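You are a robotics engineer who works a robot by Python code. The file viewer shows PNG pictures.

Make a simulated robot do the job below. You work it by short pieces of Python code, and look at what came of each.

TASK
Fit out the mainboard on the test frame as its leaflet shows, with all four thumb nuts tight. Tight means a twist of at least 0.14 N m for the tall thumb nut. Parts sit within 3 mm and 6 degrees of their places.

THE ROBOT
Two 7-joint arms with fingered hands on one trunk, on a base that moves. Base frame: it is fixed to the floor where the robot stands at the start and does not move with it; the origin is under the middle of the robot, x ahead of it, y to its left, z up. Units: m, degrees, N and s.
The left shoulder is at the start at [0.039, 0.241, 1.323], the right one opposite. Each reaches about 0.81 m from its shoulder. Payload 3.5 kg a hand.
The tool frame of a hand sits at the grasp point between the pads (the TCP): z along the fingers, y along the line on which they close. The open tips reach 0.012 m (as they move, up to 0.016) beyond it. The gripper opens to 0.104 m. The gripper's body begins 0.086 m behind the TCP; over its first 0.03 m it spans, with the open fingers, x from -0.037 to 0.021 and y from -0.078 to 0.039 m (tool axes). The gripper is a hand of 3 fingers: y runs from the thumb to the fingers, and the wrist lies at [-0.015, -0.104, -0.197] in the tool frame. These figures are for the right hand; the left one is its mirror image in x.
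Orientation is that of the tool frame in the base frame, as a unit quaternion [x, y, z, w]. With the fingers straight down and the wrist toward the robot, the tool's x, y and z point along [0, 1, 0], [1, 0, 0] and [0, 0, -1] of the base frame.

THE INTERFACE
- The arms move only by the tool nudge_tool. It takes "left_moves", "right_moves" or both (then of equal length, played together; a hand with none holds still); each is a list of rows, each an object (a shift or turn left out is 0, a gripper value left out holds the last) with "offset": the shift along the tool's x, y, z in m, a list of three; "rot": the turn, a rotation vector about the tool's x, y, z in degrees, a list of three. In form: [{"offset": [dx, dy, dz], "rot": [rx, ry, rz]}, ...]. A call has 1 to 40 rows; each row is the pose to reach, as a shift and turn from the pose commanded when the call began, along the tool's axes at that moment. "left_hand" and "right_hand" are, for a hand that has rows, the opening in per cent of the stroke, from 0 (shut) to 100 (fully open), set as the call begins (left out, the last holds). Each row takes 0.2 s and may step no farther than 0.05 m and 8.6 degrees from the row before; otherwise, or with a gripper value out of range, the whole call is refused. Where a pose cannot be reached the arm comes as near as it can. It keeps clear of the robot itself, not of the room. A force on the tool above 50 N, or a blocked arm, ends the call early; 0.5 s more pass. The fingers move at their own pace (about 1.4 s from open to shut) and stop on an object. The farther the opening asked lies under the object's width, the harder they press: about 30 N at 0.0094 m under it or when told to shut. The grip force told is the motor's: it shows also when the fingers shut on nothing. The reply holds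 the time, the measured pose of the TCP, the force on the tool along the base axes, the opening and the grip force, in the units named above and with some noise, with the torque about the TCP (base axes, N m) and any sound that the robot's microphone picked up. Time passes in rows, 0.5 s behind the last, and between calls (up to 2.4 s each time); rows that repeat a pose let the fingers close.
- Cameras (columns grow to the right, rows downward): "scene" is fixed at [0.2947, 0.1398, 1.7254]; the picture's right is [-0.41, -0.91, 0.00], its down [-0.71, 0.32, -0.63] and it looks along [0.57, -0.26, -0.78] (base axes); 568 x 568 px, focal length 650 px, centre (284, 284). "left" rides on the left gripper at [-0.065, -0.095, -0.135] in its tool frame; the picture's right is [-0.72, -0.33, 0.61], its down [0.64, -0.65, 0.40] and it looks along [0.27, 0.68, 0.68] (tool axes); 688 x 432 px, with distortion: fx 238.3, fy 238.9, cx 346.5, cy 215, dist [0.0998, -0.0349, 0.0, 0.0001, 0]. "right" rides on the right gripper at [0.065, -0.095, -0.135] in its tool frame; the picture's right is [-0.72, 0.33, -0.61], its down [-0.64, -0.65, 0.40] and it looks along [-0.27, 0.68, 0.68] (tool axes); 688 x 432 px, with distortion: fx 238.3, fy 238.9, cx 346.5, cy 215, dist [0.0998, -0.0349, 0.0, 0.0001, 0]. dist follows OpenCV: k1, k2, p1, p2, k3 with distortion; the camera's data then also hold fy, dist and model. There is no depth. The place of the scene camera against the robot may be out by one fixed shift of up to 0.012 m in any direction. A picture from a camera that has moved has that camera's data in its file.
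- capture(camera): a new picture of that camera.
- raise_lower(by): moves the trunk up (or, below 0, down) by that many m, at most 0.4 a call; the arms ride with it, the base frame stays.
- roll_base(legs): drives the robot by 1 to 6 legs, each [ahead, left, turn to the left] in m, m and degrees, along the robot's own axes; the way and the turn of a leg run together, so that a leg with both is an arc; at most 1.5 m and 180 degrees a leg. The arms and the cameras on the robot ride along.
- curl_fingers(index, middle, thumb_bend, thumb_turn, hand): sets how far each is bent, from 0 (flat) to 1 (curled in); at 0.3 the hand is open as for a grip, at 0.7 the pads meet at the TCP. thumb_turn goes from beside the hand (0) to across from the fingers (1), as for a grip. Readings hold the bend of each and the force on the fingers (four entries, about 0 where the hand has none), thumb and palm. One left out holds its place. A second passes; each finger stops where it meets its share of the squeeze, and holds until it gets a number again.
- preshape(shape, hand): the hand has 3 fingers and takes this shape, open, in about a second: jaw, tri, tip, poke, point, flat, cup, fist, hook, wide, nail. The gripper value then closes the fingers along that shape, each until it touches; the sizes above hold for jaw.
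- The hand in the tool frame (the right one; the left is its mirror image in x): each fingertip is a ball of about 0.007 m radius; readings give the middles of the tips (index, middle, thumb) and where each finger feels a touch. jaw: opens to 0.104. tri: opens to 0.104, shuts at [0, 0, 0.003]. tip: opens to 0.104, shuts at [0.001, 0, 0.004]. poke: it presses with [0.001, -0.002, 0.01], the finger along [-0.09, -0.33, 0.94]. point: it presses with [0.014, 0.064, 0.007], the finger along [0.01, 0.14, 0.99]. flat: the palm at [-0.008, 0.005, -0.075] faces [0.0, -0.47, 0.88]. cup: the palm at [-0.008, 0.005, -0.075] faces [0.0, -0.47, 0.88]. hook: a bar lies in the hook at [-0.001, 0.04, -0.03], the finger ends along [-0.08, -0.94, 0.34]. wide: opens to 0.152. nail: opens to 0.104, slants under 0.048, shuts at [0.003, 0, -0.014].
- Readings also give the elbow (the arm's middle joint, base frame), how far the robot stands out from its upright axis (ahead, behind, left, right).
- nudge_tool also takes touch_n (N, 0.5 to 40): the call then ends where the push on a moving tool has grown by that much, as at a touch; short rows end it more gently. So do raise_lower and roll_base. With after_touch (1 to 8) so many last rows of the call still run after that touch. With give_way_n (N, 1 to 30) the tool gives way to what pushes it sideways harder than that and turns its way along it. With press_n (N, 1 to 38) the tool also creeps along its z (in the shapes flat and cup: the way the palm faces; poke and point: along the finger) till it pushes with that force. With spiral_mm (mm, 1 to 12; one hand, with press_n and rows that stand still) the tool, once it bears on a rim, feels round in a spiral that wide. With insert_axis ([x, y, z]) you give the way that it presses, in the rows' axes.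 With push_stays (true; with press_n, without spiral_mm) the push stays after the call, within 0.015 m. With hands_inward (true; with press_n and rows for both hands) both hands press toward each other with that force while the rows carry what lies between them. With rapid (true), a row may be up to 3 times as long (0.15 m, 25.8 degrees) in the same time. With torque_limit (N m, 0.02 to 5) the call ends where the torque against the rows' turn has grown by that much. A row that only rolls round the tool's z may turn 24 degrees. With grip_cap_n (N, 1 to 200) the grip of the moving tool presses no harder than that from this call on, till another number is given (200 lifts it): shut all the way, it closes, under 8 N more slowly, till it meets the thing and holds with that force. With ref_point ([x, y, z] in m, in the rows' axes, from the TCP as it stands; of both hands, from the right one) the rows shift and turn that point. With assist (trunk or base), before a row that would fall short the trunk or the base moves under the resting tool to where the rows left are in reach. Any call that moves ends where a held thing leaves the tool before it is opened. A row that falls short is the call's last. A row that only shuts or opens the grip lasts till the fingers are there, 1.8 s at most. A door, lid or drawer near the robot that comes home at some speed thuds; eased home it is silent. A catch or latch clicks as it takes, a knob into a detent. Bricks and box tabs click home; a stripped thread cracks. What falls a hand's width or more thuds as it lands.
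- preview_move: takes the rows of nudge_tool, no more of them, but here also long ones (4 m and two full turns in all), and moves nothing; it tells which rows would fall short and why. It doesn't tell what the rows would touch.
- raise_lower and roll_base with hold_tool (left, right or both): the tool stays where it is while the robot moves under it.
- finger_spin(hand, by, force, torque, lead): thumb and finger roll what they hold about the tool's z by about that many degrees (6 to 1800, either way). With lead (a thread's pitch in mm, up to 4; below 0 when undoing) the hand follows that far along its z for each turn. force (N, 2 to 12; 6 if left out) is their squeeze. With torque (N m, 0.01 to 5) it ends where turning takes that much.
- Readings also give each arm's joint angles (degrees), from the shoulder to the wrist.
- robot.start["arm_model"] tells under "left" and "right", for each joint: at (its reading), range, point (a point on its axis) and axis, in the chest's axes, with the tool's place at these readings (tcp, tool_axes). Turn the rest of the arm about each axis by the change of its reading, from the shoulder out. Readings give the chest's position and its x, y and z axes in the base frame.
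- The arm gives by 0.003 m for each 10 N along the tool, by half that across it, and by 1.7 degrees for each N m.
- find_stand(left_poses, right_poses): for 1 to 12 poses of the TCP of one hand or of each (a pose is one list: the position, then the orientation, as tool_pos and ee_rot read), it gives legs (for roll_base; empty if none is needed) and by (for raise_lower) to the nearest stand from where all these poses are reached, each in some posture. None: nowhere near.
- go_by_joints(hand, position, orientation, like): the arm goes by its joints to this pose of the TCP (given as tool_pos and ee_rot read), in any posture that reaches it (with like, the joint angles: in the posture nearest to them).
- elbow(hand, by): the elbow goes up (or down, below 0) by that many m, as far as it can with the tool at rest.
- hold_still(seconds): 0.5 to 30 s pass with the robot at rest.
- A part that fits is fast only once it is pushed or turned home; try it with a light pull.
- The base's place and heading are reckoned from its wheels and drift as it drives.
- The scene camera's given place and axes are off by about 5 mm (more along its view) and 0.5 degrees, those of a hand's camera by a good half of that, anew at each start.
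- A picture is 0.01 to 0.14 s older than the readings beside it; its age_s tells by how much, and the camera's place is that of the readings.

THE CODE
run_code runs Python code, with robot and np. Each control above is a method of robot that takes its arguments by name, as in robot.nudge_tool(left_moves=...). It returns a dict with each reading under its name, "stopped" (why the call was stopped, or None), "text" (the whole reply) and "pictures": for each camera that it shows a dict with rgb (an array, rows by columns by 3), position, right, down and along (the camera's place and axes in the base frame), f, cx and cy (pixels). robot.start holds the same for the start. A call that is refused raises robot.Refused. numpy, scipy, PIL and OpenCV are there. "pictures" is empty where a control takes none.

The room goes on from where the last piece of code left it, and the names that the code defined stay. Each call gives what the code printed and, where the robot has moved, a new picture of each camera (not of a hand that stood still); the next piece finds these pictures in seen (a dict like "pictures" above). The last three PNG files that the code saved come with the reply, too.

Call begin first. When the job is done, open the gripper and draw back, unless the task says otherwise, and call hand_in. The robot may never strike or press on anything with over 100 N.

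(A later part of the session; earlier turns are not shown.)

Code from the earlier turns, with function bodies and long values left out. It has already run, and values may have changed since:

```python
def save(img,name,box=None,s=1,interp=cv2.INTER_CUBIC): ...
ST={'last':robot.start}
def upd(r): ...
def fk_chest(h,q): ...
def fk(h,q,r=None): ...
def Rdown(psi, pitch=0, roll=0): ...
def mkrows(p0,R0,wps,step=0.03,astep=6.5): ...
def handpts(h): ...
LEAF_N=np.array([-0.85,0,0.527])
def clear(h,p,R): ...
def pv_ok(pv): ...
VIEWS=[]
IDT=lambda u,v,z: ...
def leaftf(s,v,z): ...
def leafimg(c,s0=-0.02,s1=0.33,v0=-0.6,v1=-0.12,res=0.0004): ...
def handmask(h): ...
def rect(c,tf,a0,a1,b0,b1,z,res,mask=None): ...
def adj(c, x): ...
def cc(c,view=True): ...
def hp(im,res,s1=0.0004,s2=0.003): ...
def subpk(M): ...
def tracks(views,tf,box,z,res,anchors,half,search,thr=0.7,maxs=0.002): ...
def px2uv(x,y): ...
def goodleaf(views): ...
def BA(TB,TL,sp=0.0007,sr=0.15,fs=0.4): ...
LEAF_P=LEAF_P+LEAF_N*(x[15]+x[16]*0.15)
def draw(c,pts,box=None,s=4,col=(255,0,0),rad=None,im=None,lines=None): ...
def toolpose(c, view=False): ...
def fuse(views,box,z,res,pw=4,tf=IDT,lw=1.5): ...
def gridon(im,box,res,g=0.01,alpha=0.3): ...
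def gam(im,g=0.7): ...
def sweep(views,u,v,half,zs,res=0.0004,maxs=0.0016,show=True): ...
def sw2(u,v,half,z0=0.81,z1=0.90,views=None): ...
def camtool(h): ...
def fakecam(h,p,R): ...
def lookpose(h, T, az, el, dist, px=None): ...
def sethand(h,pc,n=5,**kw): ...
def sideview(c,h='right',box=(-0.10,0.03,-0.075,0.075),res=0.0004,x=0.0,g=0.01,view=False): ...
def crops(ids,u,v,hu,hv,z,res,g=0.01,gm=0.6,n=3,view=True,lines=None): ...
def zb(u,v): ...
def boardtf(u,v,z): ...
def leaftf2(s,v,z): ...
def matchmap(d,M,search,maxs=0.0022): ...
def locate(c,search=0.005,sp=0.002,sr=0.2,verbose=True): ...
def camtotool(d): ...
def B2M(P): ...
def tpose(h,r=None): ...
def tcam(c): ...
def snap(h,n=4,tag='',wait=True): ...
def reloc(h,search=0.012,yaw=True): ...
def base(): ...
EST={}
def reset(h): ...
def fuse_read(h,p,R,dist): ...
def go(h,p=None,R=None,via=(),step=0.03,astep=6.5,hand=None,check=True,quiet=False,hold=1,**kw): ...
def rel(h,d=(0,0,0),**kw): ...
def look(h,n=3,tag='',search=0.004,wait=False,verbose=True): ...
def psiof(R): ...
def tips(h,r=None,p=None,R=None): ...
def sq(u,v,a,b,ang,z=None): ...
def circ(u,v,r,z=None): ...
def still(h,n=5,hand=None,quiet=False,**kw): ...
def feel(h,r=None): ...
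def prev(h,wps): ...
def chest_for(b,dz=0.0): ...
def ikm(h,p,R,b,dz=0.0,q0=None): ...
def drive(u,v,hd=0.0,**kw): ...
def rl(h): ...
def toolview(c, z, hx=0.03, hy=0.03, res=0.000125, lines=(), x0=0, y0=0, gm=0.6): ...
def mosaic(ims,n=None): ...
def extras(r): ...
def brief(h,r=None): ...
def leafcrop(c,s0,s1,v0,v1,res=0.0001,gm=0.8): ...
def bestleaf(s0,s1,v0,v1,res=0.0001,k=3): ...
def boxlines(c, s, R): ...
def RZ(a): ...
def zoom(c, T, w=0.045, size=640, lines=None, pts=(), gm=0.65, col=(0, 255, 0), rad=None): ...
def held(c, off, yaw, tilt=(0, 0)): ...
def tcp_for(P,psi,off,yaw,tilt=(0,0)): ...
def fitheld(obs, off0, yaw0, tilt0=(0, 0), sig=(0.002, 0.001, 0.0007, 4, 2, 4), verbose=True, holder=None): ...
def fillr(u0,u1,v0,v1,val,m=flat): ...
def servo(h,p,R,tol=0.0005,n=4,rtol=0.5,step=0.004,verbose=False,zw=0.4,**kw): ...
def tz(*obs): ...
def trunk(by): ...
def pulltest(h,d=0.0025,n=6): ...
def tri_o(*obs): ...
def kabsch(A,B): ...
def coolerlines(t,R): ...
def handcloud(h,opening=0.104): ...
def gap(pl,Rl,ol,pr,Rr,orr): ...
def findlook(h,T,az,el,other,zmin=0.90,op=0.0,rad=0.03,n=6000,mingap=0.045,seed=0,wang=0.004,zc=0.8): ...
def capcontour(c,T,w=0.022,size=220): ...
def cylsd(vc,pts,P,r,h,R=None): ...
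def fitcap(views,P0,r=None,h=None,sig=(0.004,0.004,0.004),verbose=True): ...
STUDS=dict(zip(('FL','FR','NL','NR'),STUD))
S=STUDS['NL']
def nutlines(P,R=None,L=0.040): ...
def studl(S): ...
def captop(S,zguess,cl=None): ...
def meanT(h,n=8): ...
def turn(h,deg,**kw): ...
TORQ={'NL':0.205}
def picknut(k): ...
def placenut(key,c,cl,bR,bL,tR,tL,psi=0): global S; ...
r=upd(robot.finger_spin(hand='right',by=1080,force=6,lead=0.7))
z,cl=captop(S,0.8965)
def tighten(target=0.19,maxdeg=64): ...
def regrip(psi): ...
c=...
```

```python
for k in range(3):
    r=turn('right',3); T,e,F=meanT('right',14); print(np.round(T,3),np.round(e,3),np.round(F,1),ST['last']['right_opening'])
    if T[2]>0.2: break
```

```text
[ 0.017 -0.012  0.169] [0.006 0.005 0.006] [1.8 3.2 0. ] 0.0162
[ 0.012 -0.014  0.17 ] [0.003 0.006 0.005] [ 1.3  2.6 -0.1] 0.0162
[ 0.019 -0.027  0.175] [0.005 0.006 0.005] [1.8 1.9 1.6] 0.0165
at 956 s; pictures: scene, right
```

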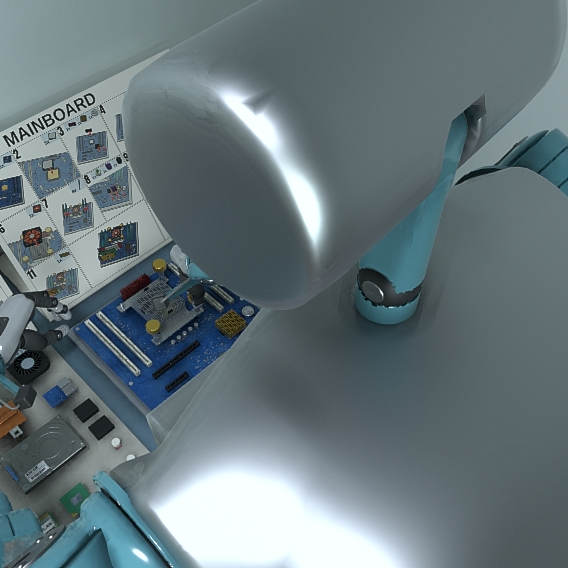

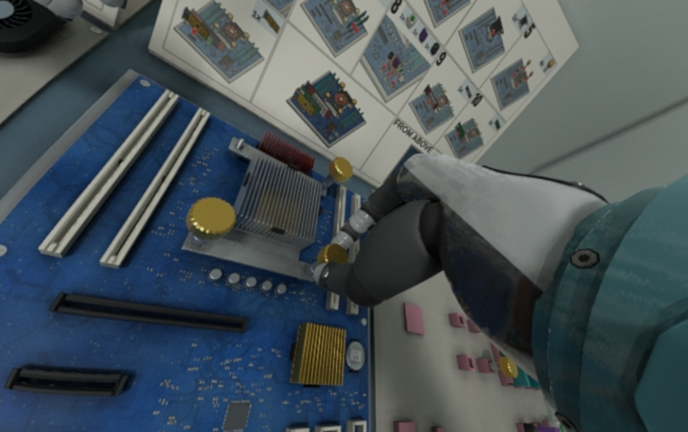

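```python
r=turn('right',-8)
c=regrip(30)
r=still('right',7,hand=0,grip_cap_n=25)
tot=0
for k in range(12):
    s=5 if k<3 else 4
    r=turn('right',s); tot+=s; T,e,F=meanT('right',4 if k<2 else 12); print(tot,np.round(T,3),np.round(e[2],3),np.round(F,1),ST['last']['right_opening'])
    if T[2]>0.198 and k>=2: break
```

```text
servo 1 p [ 873.95 -321.85  895.3 ] err [ 0.05 -0.04 -0.2 ] rot [ 0.04 -0.05 -0.22] F [ 0.1  0.6 -0.7]
r p=[ 871.7 -322.2  895.9] psi=30.0 z=[0.003 0.   ] F=[ 1.5  2.3 -0.6] T=[ 0.01 -0.05  0.  ] op=13.0 gf=24.8 elb=[ 0.58 -0.57  1.09] q=[27, 32, -46, 102, 29, -59, 18] {'right_touch': [[-0.0005, 0.011, 0.0047], None, [0.0001, -0.0107, 0.0032]]} meanF=[ 1.2  1.3 -0.1]
  tips [[1.1, 13.9, 3.4], [-7.9, -2.6, -57.3], [1.0, -15.0, 3.3]] ff [25.4, 0.1, 0.0, 0.0, 22.8, 0.0]
5 [ 0.053 -0.086  0.062] 0.007 [ 1.7  3.5 -0. ] 0.013
10 [ 0.064 -0.079  0.132] 0.009 [4.1 3.6 0.2] 0.0129
15 [ 0.036 -0.059  0.188] 0.006 [4.3 3.7 0.3] 0.0129
19 [ 0.044 -0.073  0.221] 0.006 [ 5.   4.4 -0.1] 0.0126
at 983 s; pictures: scene, right
```

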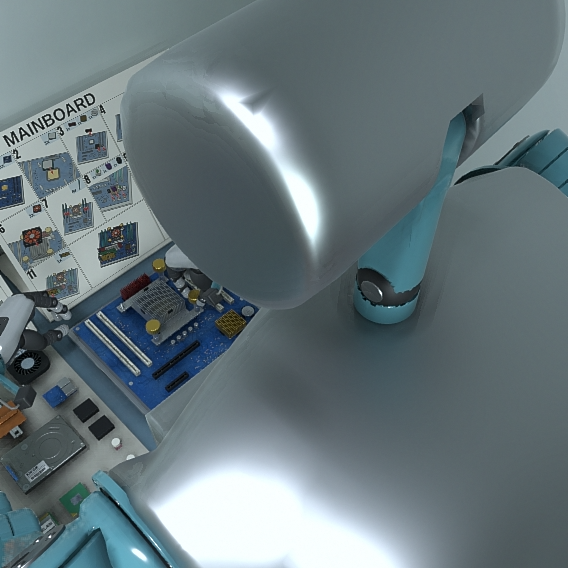

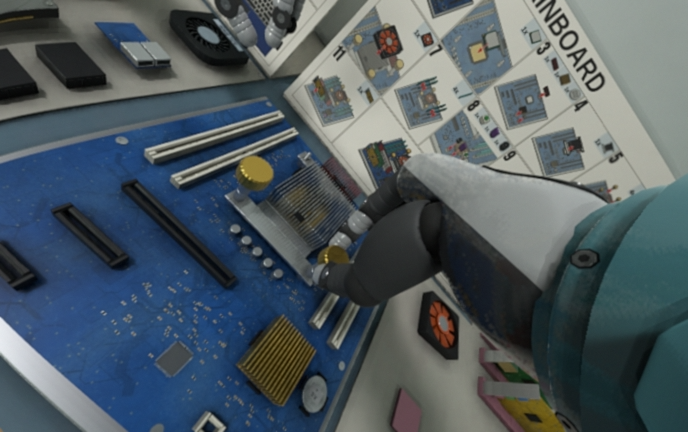

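```python
TORQ['NR']=0.221
r=turn('right',-13)
r=still('right',5,hand=30,quiet=True)
r=go('right',[S[0],S[1],0.94],step=0.01,quiet=True); c=look('right',verbose=False)
r=go('right',[0.88,-0.36,0.945],Rdown(0),quiet=True); c=look('right')
im=picknut('NR')
r=go('right',[0.86,-0.29,0.94],Rdown(0)); c=look('right'); cl=look('left',3,verbose=False)
P=EST['right'][0]
save(mosaic(im),'a.png')
save(mosaic([zoom(k,P-[0,0,0.022],0.035,700) for k in (c,cl)]),'b.png'); print(c['id'],cl['id'])
```

```text
locate 231 r [56, 60] inl 115 med 0.09 dTCP mm [ 1.47 -1.67 -1.86] drot [ 0.09 -0.03 -0.23]
  vis p [ 879.73 -360.73  944.98] est err [-0.48  0.74  0.08] psi 0.06 [0.0037 0.003 ]
servo 2 p [ 829.35 -630.66  884.48] err [-0.63 -0.08  0.88] rot [-0.12  0.09  0.54] F [-0.9  0.1 -0.1]
cap [ 830.69 -632.54  863.6    11.     10.  ] inl 0.44
servo 3 p [ 829.59 -632.8   862.67] err [-1.1  -0.25  0.07] rot [-0.11  0.1  -0.22] F [ 0.3  0.1 -0.3]
r p=[ 829.5 -632.2  862.6] psi=-0.1 z=[-0.004 -0.005] F=[ 1.3 -1.1  0.1] T=[-0.01 -0.02  0.02] op=19.3 gf=8.2 elb=[ 0.47 -0.69  1.17] q=[0, 62, -22, 94, 42, -35, 25] {'right_touch': [[0.0007, 0.0098, 0.0046], None, [0.0002, -0.0124, 0.0018]]} meanF=[0.3 0.  0. ]
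  tips [[-0.1, 14.7, 3.5], [-9.9, -2.6, -58.7], [0.8, -16.6, 1.8]] ff [5.9, 0.0, 0.0, 0.0, 5.9, 0.0]
r p=[ 830.  -631.8  886.2] psi=-0.1 z=[-0.004 -0.005] F=[-0.2 -0.2 -0.3] T=[ 0.01 -0.01  0.  ] op=19.3 gf=7.6 elb=[ 0.47 -0.7   1.19] q=[0, 65, -20, 98, 43, -37, 27] {'right_touch': [[0.0007, 0.0094, 0.0038], None, [-0.0004, -0.0122, 0.0014]]}
r p=[ 860.1 -290.3  938.2] psi=0.4 z=[0.002 0.001] F=[-0.5 -0.  -0.9] T=[0.03 0.01 0.02] op=19.6 gf=8.4 elb=[ 0.58 -0.51  1.06] q=[26, 20, -46, 111, 3, -86, 49] {'right_touch': [[0.0009, 0.01, 0.004], None, [0.001, -0.0107, 0.0018]]}
locate 240 r [54, 55] inl 108 med 0.10 dTCP mm [ 1.28  0.38 -0.68] drot [-0.07 -0.04 -0.21]
  vis p [ 862.59 -290.99  939.01] est err [-2.53  0.79 -0.08] psi 0.14 [0.0036 0.002 ]
240 241
at 1006 s; pictures: scene, right, a.png, b.png
```

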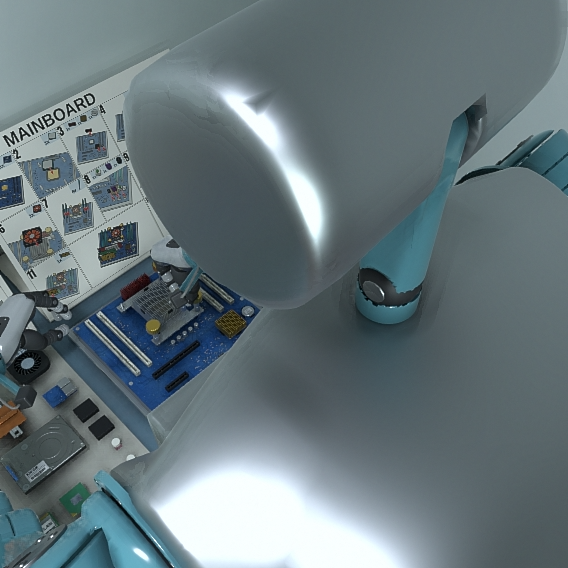

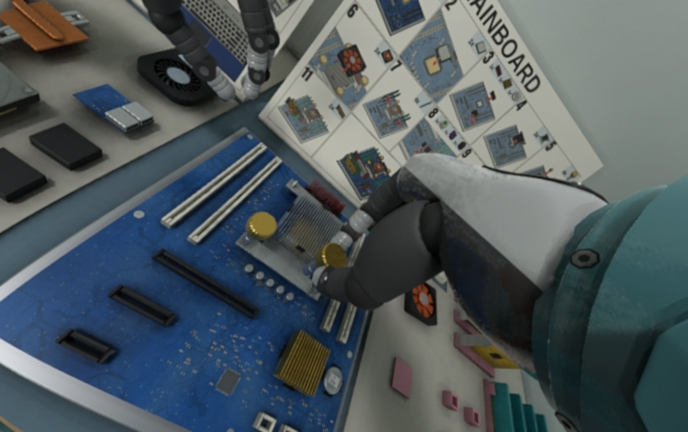

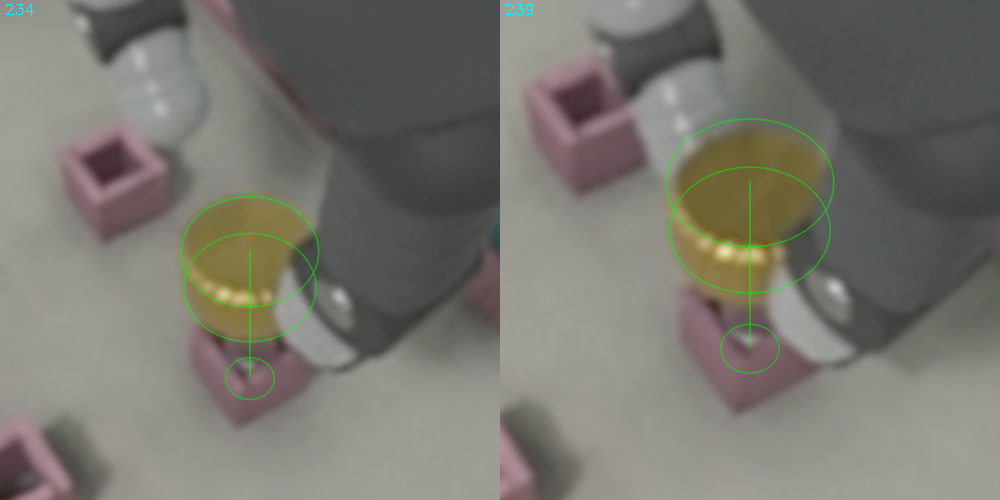

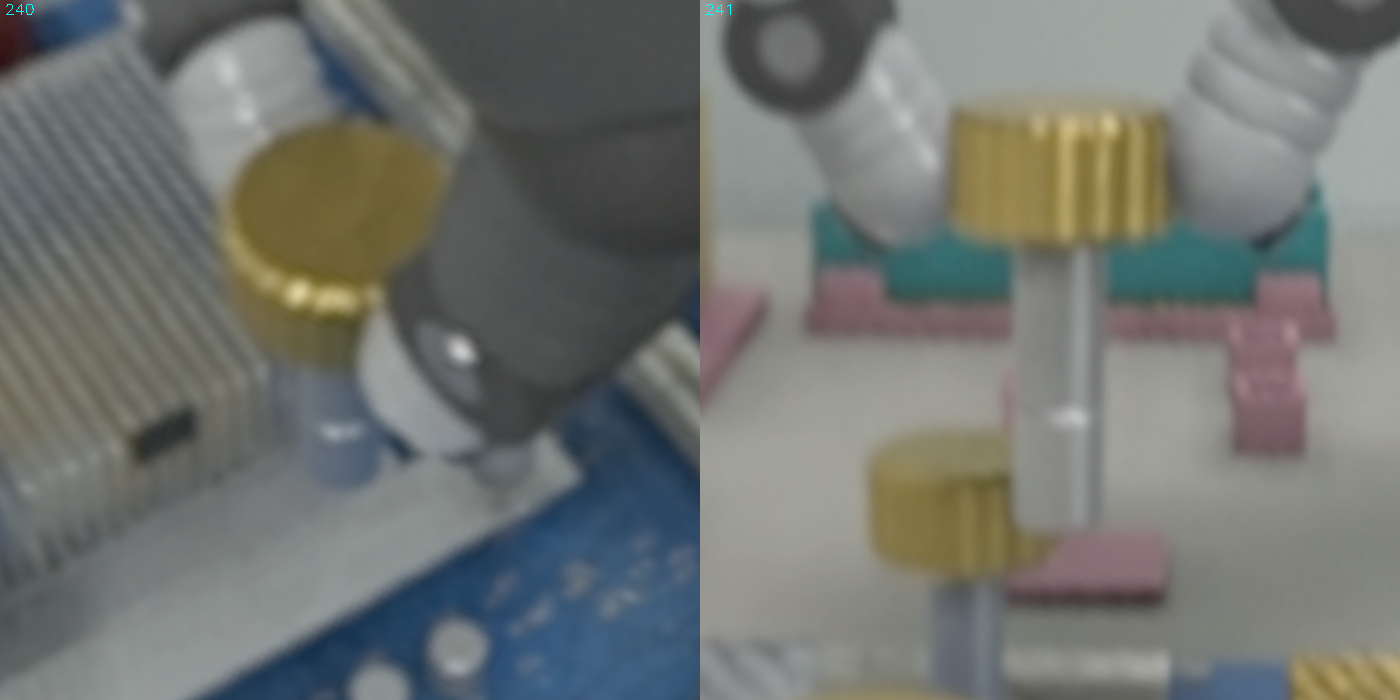

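```python
c0,cl0=c,cl
pl,Rl,_=EST['left']; print(pl,Rl.as_matrix()[:,2])
Sx=STUDS['FL']
for d in ([0,0,0],[0,0.05,0.01],[0,0.08,0.02]):
    print(d,[round(gap(pl+d,Rl,0.007,Sx+[0,0,0.8955],Rdown(ps),0.03),3) for ps in (40,20,0,-20,-40)],clear('left',pl+d,Rl))
for ps in (40,20,0,-20,-40): print(ps,ikm('right',Sx+[0,0,0.8955],Rdown(ps),base(),0),clear('right',Sx+[0,0,0.8955],Rdown(ps)))
```

```text
[ 0.9691 -0.1402  0.9046] [ 0.0837 -0.6345 -0.7683]
[0, 0, 0] [np.float64(0.042), np.float64(0.055), np.float64(0.065), np.float64(0.062), np.float64(0.029)] {'leaf': 0.056, 'wall': 0.641, 'low': 0.849}
[0, 0.05, 0.01] [np.float64(0.088), np.float64(0.101), np.float64(0.114), np.float64(0.091), np.float64(0.057)] {'leaf': 0.061, 'wall': 0.691, 'low': 0.859}
[0, 0.08, 0.02] [np.float64(0.117), np.float64(0.13), np.float64(0.142), np.float64(0.105), np.float64(0.072)] {'leaf': 0.066, 'wall': 0.721, 'low': 0.869}
40 {'err': 0.0, 'marg': 33, 'q': [43, 11, -45, 68, 37, -56, -6], 'elb': [0.66, -0.46, 1.11]} {'leaf': 0.034, 'wall': 0.527, 'low': 0.883}
20 {'err': 0.0, 'marg': 32, 'q': [40, 10, -47, 73, 19, -60, 23], 'elb': [0.65, -0.46, 1.1]} {'leaf': 0.03, 'wall': 0.544, 'low': 0.883}
0 {'err': 0.0, 'marg': 30, 'q': [42, 7, -53, 72, 7, -68, 51], 'elb': [0.66, -0.44, 1.1]} {'leaf': 0.034, 'wall': 0.569, 'low': 0.883}
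-20 {'err': 0.0, 'marg': 26, 'q': [48, 4, -61, 66, 4, -78, 75], 'elb': [0.67, -0.42, 1.12]} {'leaf': 0.031, 'wall': 0.554, 'low': 0.883}
-40 {'err': 0.0, 'marg': 20, 'q': [55, -2, -71, 54, 11, -86, 97], 'elb': [0.69, -0.39, 1.15]} {'leaf': 0.036, 'wall': 0.537, 'low': 0.883}
at 1006 s; pictures: none, as the robot has not moved
```

```python
r=rel('left',(0,0.07,0.025),step=0.02); look('left')
r=rel('right',(0,0,0.006),quiet=True)
b,im=placenut('FL',c0,cl0,(341,462),(357,523),(337,202),(360,105))
save(mosaic(im),'a.png')
```

```text
(off aim by [-4.7  1.2  0.7] mm 0.5 deg)
l p=[964.4 -69.  930.3] psi=-40.0 z=[ 0.091 -0.637] F=[-0.7 -0.2  0. ] T=[ 0.    0.01 -0.03] op=6.8 gf=0.1 elb=[0.62 0.14 1.08] q=[33, 18, -22, 56, 102, -53, -65] {'right_touch': [[0.0008, 0.0097, 0.005], None, [0.0009, -0.0113, 0.0021]]}
locate 242 l [11, 2] inl 12 med 0.14 dTCP mm [ 1.41 -0.59 -0.4 ] drot [-0.    0.01 -0.12]
  vis p [967.77 -69.51 928.89] est err [-3.33  0.55  1.39] psi -40.41 [ 0.0853 -0.636 ]
bottom [ 1.713  -1.1293 39.7147] 1.4 top [ 1.9999 -1.0747 -2.9849] 0.6
servo 4 p [ 966.83 -239.5   907.16] err [ 0.24 -0.19 -0.05] rot [-0.05  0.05 -0.19] F [-0.4 -1.3 -0.4]
r p=[ 965.  -237.9  898. ] psi=0.1 z=[-0.004  0.002] F=[ 0.3  0.1 -1.2] T=[0.   0.01 0.  ] op=19.7 gf=8.2 elb=[ 0.65 -0.43  1.09] q=[39, 5, -47, 73, 3, -69, 46] STOP stopped in row 16 (right hand): touch {'right_touch': [[0.0011, 0.01, 0.0038], None, [-0.0003, -0.0124, 0.0024]]}
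bottom [ 965.8774 -237.1863  858.0345] stud [ 965.5016 -237.3837    0.    ]
at 1016 s; pictures: scene, right, left, a.png
```

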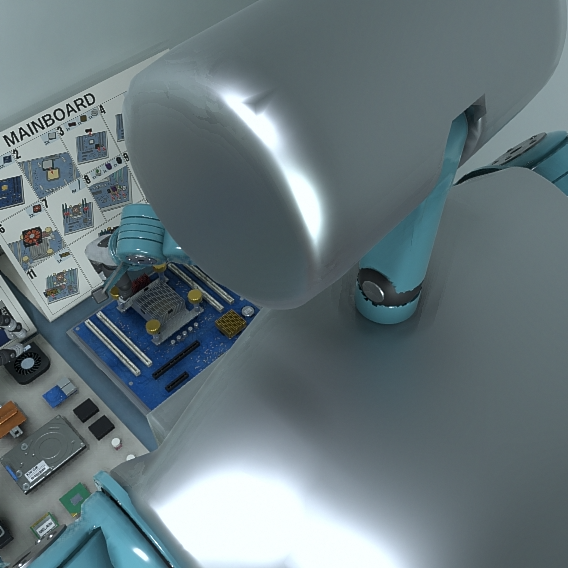

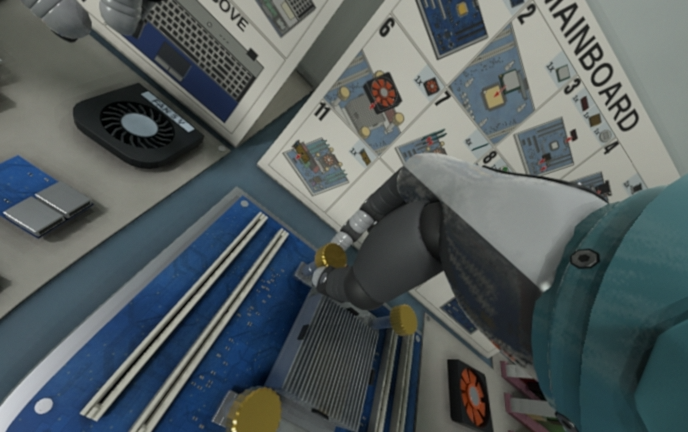

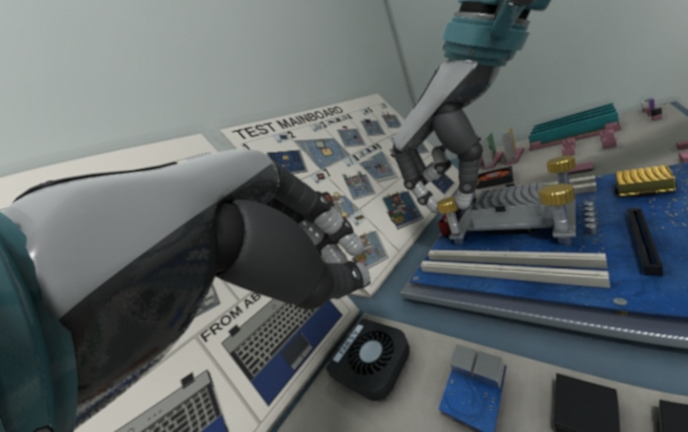

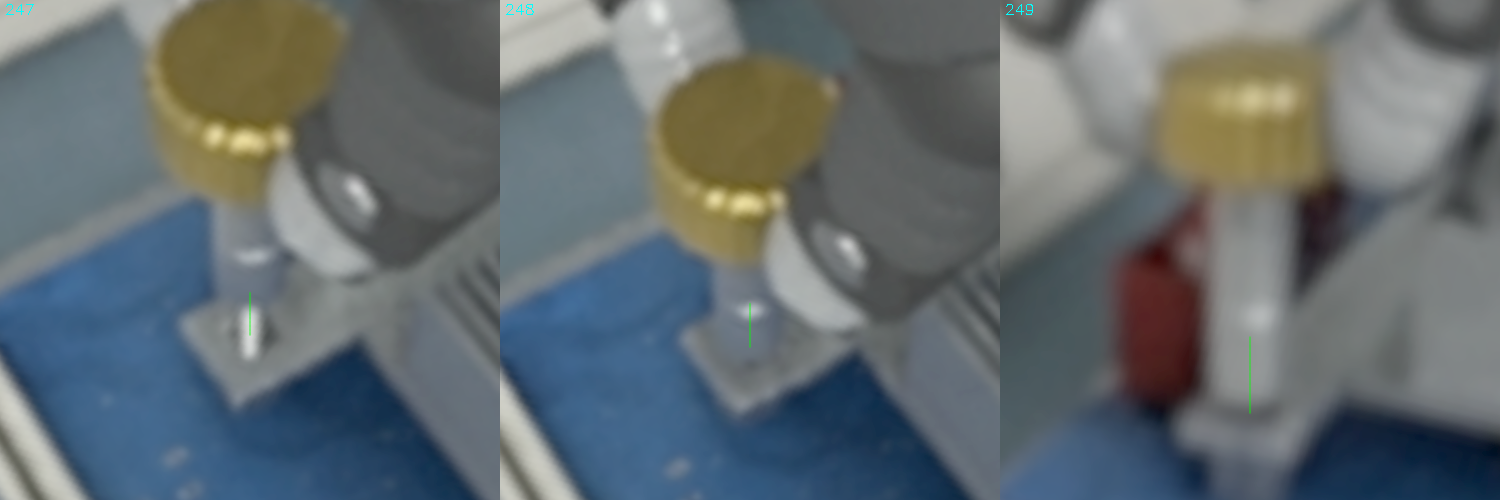

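```python
r=upd(robot.finger_spin(hand='right',by=1130,force=6,lead=0.7)); print({k:r[k] for k in r if k in('stopped','fingers rolled','strokes','heard','time')}); reset('right')
c=look('right'); z,cl=captop(S,0.8965); print('top',z)
save(mosaic([zoom(k,S+[0,0,0.877],0.035,600,studl(S)) for k in (c,cl)]),'a.png')
```

```text
{'stopped': None, 'time': 1075.5, 'fingers rolled': 1129.0, 'strokes': 30}
locate 250 r [20, 32] inl 45 med 0.10 dTCP mm [ 1.68 -1.08 -0.45] drot [-0.02  0.1  -0.04]
  vis p [ 966.99 -239.29  896.06] est err [-2.8   1.61 -0.49] psi -0.17 [-0.0006  0.0048]
top 0.8958313805804148
at 1075 s; pictures: scene, right, a.png
```

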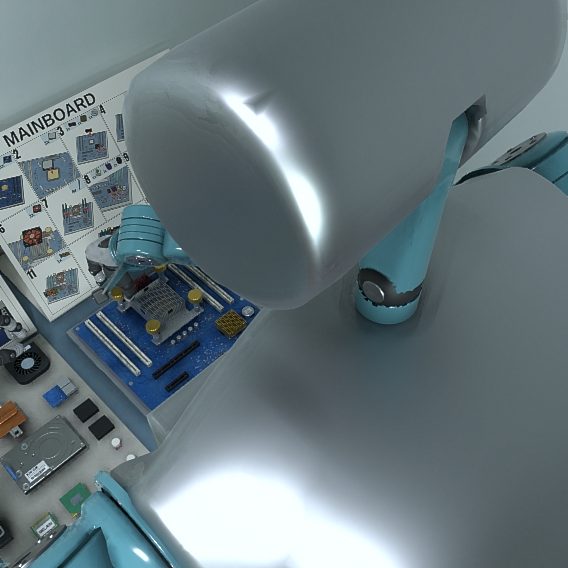

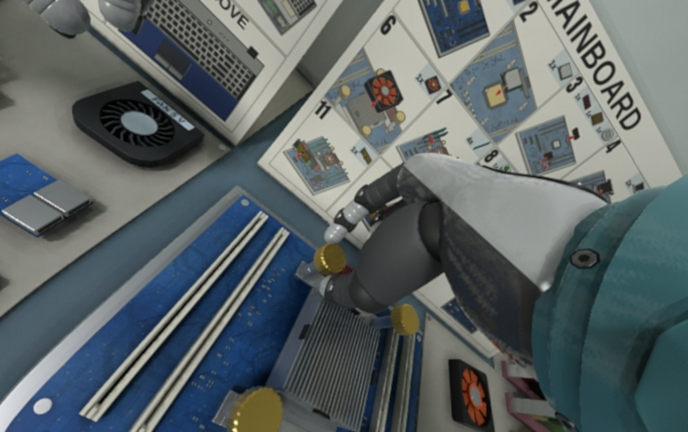

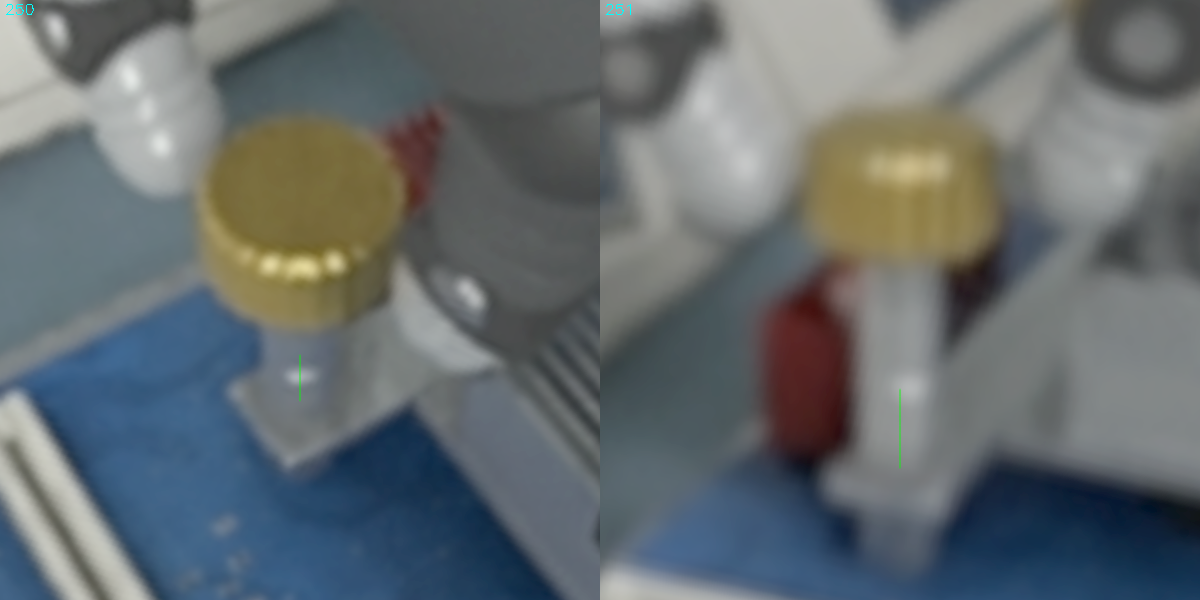

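```python
for k in range(4):
    c=regrip(32); h=tighten(target=0.2,maxdeg=56)
    if h[-1]>=0.2: break
    if h[-1]>0.05: r=turn('right',-min(10,h[-1]/0.016))
```

```text
servo 1 p [ 965.52 -236.85  895.48] err [ 0.02  0.54 -0.02] rot [-0.1  -0.   -0.16] F [0.  0.3 0. ]
4 [ 0.014 -0.024  0.069] 0.006 [1.9 2.2 0. ] 13.4
8 [ 0.02  -0.042  0.116] 0.004 [1.2 2.9 0.3] 13.9
12 [ 0.036 -0.064  0.109] 0.019 [2.4 2.5 0.3] 13.7
16 [ 0.044 -0.064  0.131] 0.009 [2.8 2.1 0. ] 13.7
20 [ 0.027 -0.064  0.121] 0.009 [ 0.6  1.6 -0. ] 13.8
24 [ 0.012 -0.044  0.144] 0.007 [ 1.7  2.7 -0.2] 13.8
28 [-0.004 -0.036  0.161] 0.006 [2.4 2.  0.4] 13.3
31 [ 0.011 -0.016  0.164] 0.007 [1.1 3.5 0.4] 12.8
34 [ 0.025 -0.02   0.127] 0.005 [ 3.1  3.7 -0. ] 12.8
38 [ 0.01  -0.041  0.159] 0.007 [4.3 3.3 0.1] 12.8
42 [ 0.009 -0.037  0.142] 0.006 [4.3 3.  0. ] 12.8
46 [ 0.016 -0.051  0.149] 0.008 [4.4 3.7 0.2] 12.8
50 [ 0.002 -0.031  0.155] 0.009 [ 3.2  2.2 -0.4] 12.6
54 [ 0.02  -0.036  0.19 ] 0.009 [ 4.6  3.1 -0. ] 12.8
57 [ 0.009 -0.029  0.135] 0.014 [ 4.4  3.4 -0.1] 12.8
servo 1 p [ 965.79 -237.82  896.27] err [ 0.29 -0.44  0.77] rot [ 0.19 -0.06  0.2 ] F [-0.2 -0.5 -0.4]
4 [-0.015  0.004  0.022] 0.005 [ 0.2  0.8 -0. ] 16.4
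8 [ 0.022 -0.004  0.052] 0.006 [ 0.1 -0.2  0. ] 16.2
12 [ 0.038 -0.013  0.15 ] 0.01 [ 0.9 -0.   0.3] 15.5
16 [ 0.016 -0.01   0.175] 0.004 [ 2.  -2.  -0.1] 14.9
19 [ 0.028 -0.005  0.159] 0.008 [ 2.2 -1.7 -0. ] 15.1
23 [ 0.027 -0.005  0.184] 0.006 [ 0.8 -0.6 -0.3] 15.0
26 [ 0.027 -0.026  0.193] 0.008 [ 3.5 -1.3  0. ] 15.8
29 [ 0.007 -0.014  0.181] 0.011 [ 2.  -1.3 -0. ] 16.0
32 [ 0.019 -0.014  0.196] 0.006 [ 3.   0.6 -0.2] 16.0
35 [ 0.01  -0.032  0.202] 0.005 [ 5.  -0.5 -0.1] 16.0
at 1213 s; pictures: scene, right
```

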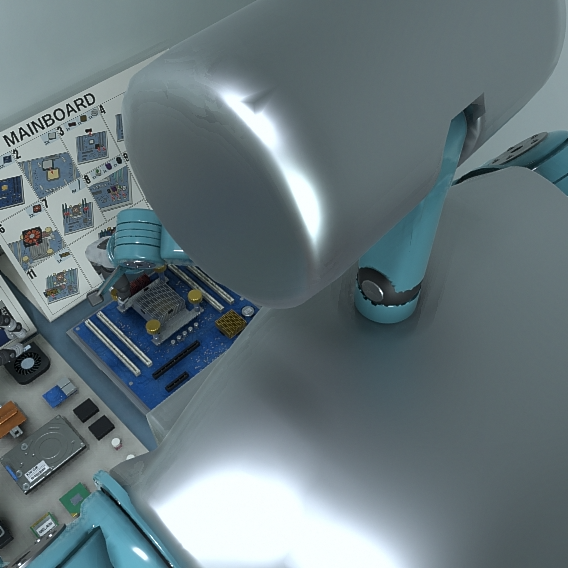

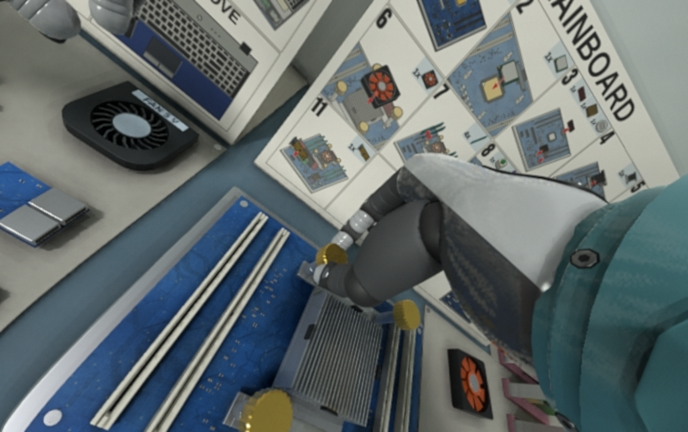

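```python
TORQ['FL']=0.202
r=turn('right',-12)
r=still('right',5,hand=30,quiet=True)
r=go('right',[S[0],S[1],0.925],step=0.01,quiet=True); c=look('right',verbose=False)
def recheck(key,psi=25):
    global S
    S=STUDS[key]
    r=go('right',S+[0,0,0.922],Rdown(psi),step=0.02,quiet=True); c=look('right',verbose=False)
    r=go('right',S+[0,0,0.8965],Rdown(psi),step=0.003,touch_n=4,hold=0,quiet=True); assert not r['stopped']; look('right',verbose=False)
    c=servo('right',S+[0,0,0.8955],Rdown(psi),tol=0.0006,n=3)
    r=still('right',7,hand=0,grip_cap_n=25,quiet=True); tot=0
    for k in range(10):
        s=5 if k<2 else 3
        r=turn('right',s); tot+=s; T,e,F=meanT('right',4 if k<2 else 10); print(key,tot,np.round(T,3),np.round(e[2],3),np.round(F,1),ST['last']['right_opening'])
        if T[2]>0.19 and k>=2: break
    r=turn('right',-12); r=still('right',5,hand=30,quiet=True)
    r=go('right',[S[0],S[1],0.925],step=0.01,quiet=True); c=look('right',verbose=False)
    return T[2]
print(recheck('NL')); print(recheck('FR'))
```

```text
(off aim by [-4.2 -0.8 -1.8] mm 0.1 deg)
servo 2 p [ 873.23 -237.86  895.41] err [-0.27 -0.05 -0.09] rot [ 0.03  0.09 -0.  ] F [ 1.  -0.3 -0.5]
NL 5 [0.029 0.005 0.052] 0.004 [-1.6 -0.8 -0.3] 0.0172
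NL 10 [0.016 0.007 0.132] 0.015 [-0.2  0.2  0. ] 0.017
NL 13 [ 0.016 -0.006  0.171] 0.005 [ 0.9 -1.4  0.3] 0.0165
NL 16 [ 0.01  -0.009  0.151] 0.006 [ 2.2 -1.7  0.3] 0.0169
NL 19 [ 0.017 -0.016  0.173] 0.008 [ 0.4 -0.1  0. ] 0.0168
NL 22 [ 0.015 -0.001  0.181] 0.006 [0.5 0.1 0.1] 0.0164
NL 25 [ 0.006 -0.024  0.186] 0.009 [ 3.4  0.1 -0.1] 0.0164
NL 28 [ 0.013 -0.017  0.225] 0.006 [ 2.5 -1.1 -0.3] 0.0163
0.22499999999999995
servo 3 p [ 965.27 -321.28  895.71] err [-0.63  0.1   0.21] rot [0.03 0.03 0.12] F [ 0.1 -0.  -1.1]
FR 5 [ 0.024 -0.014  0.09 ] 0.009 [ 0.4  0.9 -0. ] 0.014
FR 10 [ 0.021 -0.053  0.167] 0.011 [1.9 2.9 0.1] 0.0146
FR 13 [ 0.027 -0.051  0.187] 0.004 [1.9 3.3 0. ] 0.0146
FR 16 [ 0.008 -0.039  0.096] 0.014 [ 2.   3.3 -0. ] 0.0136
FR 19 [ 0.019 -0.023  0.136] 0.005 [1.3 3.6 0.1] 0.0133
FR 22 [ 0.02  -0.051  0.191] 0.008 [1.1 3.  0.1] 0.0135
0.19099999999999995
at 1310 s; pictures: scene, right
```

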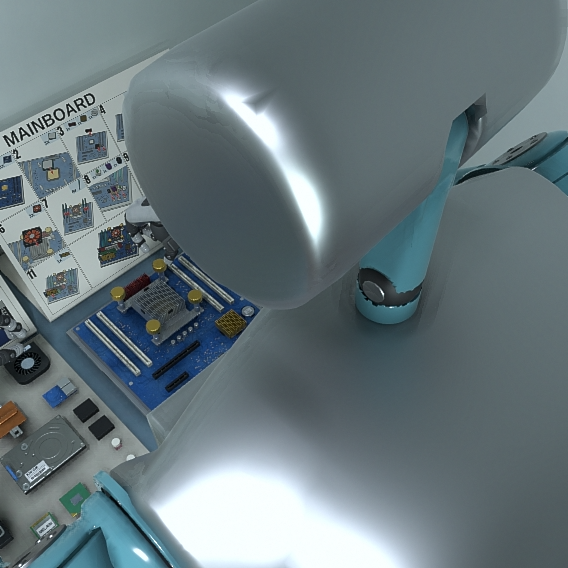

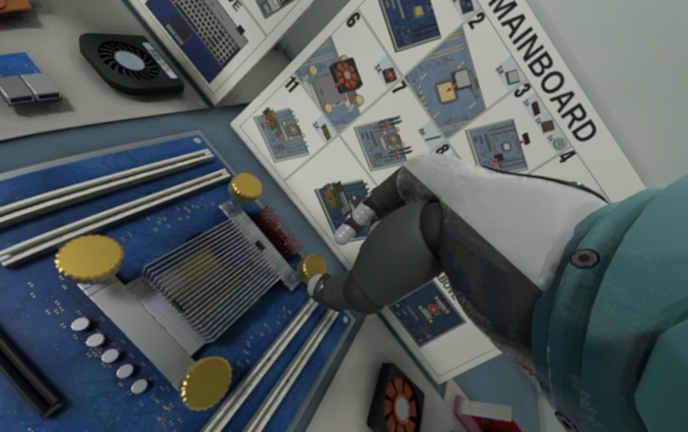

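```python
TORQ['NL']=0.225
r=go('right',[0.96,-0.36,0.94],Rdown(10),quiet=True); ca=look('right')
r=go('right',[0.99,-0.56,0.93],Rdown(0),quiet=True); cb=look('right')
r=go('right',[0.99,-0.59,0.93],Rdown(-35),quiet=True); cd=look('right')
print(ca['id'],cb['id'],cd['id'])
```

```text
locate 268 r [26, 47] inl 68 med 0.13 dTCP mm [ 0.89  0.15 -0.87] drot [ 0.1  -0.   -0.06]
  vis p [ 959.36 -359.23  940.61] est err [ 0.3  -0.6  -0.36] psi 10.30 [-0.0025  0.0034]
locate 269 r [2, 38] inl 40 med 0.05 dTCP mm [ 0.92 -0.07 -0.29] drot [ 0.04  0.02 -0.07]
  vis p [ 990.59 -559.    931.42] est err [-0.75 -0.06  0.02] psi -0.12 [-0.0025 -0.002 ]
locate 270 r [0, 19] inl 18 med 0.07 dTCP mm [ 0.2   0.01 -1.07] drot [ 0.04  0.07 -0.18]
  vis p [ 990.19 -591.33  930.03] est err [-0.18  1.08  0.01] psi -35.12 [ 0.0026 -0.004 ]
268 269 270
at 1314 s; pictures: scene, right
```

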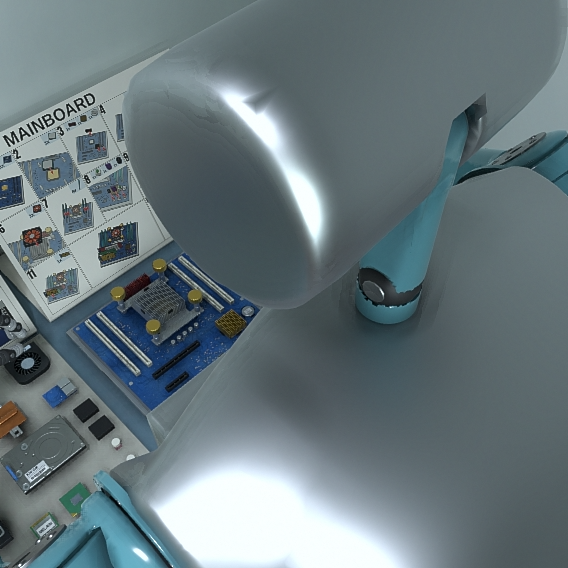

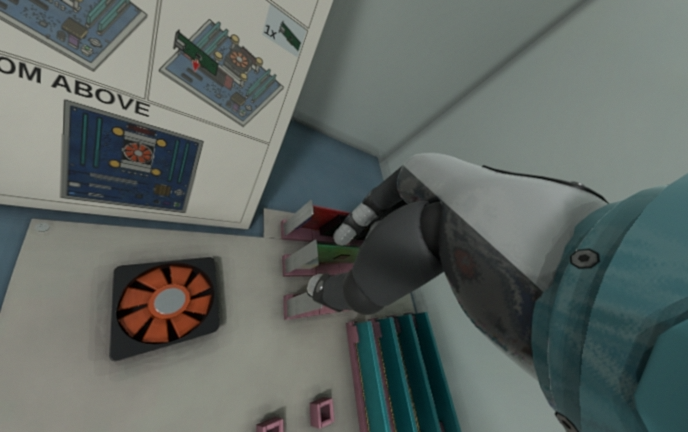

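```python
save(crops([269,270,150],0.985,-0.502,0.05,0.05,0.835,0.0002,lines=[sq(0.985,-0.502,0.06,0.06,7.5)]),'a.png')
save(crops([268,231,202],0.9197,-0.2796,0.05,0.05,0.879,0.0002,lines=[sq(0.9197,-0.2796,0.06,0.06,0.27)]),'b.png')
save(mosaic([zoom(VIEWS[i],[0.985,-0.502,0.83],0.055,600) for i in (269,270)]+[zoom(VIEWS[i],[0.9197,-0.2796,0.879],0.055,600) for i in (268,211)],2),'c.png')
```

```text
at 1314 s; pictures: a.png, b.png, c.png
```

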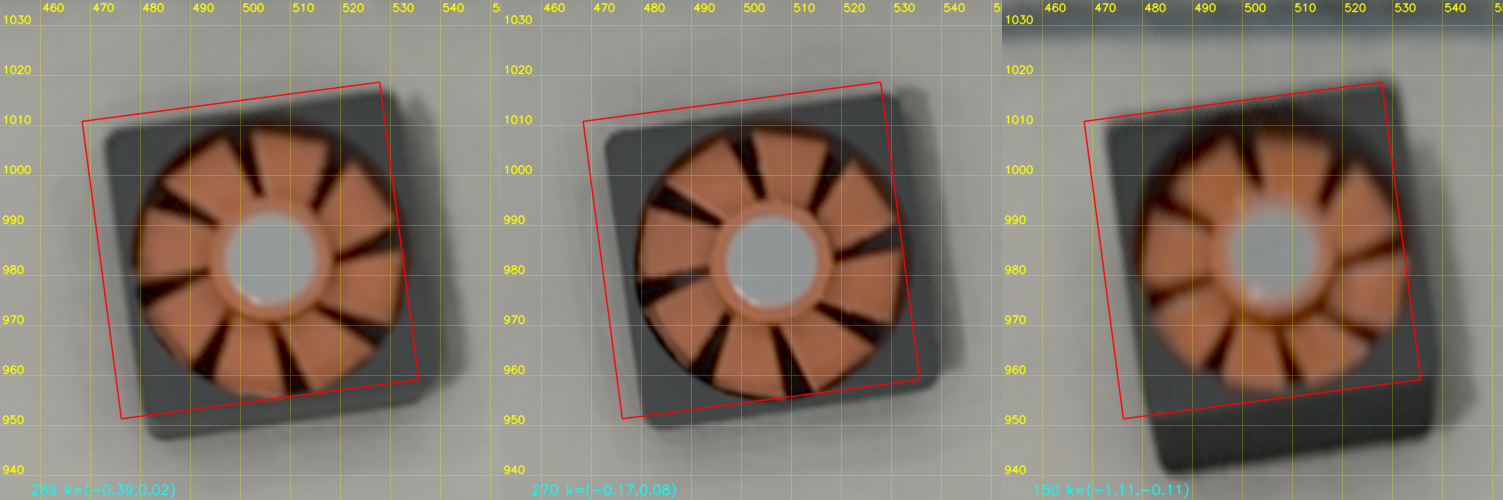

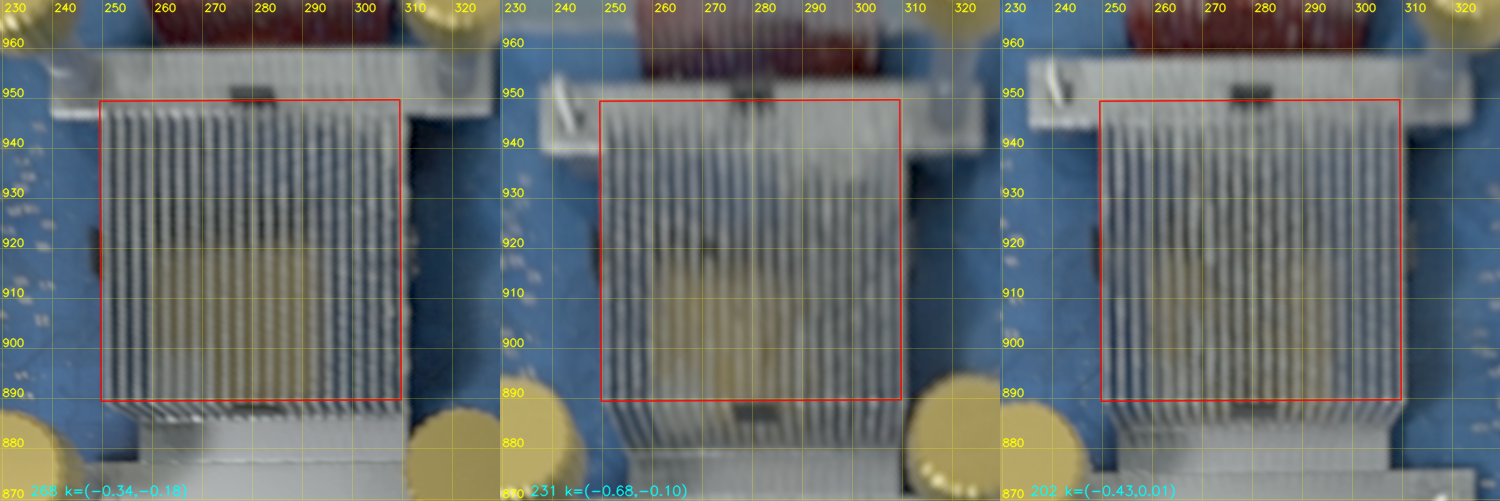

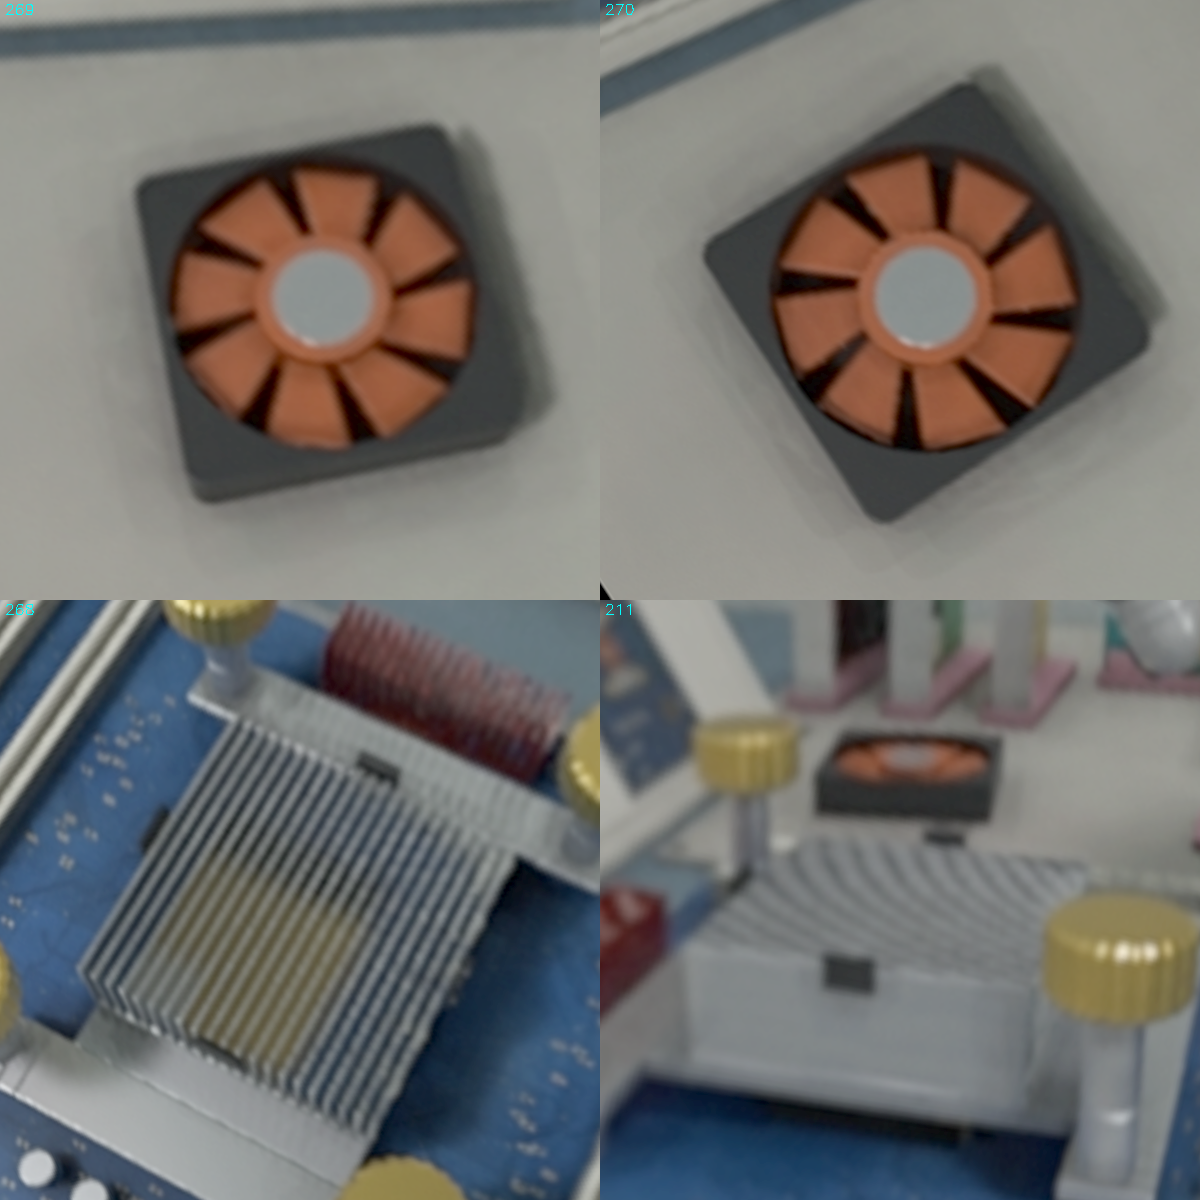

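```python
FAN=np.array([0.9823,-0.5057,0.837]); FY=8.0
save(crops([269,270,150],0.985,-0.502,0.05,0.05,0.837,0.0002,lines=[sq(FAN[0],FAN[1],0.06,0.06,FY)],g=0),'a.png')
print(clear('right',FAN,Rdown(FY)),ikm('right',FAN,Rdown(FY),base(),0))
for o in (0.06,0.08):
    A=handcloud('right',o); Q=Rdown(FY).apply(A[:,:3])+FAN; print(o,((Q-LEAF_P)@LEAF_N-A[:,3]).min())
print(LEAF_P,LEAF_N)
```

```text
{'leaf': -0.014, 'wall': 0.29, 'low': 0.825} {'err': 0.0, 'marg': 50, 'q': [33, 27, -27, 61, 36, -45, -1], 'elb': [0.61, -0.55, 1.1]}
0.06 0.014674655583964842
0.08 0.006257376999661375
[1.0485 0.     0.8333] [-0.85   0.     0.527]
at 1314 s; pictures: a.png
```

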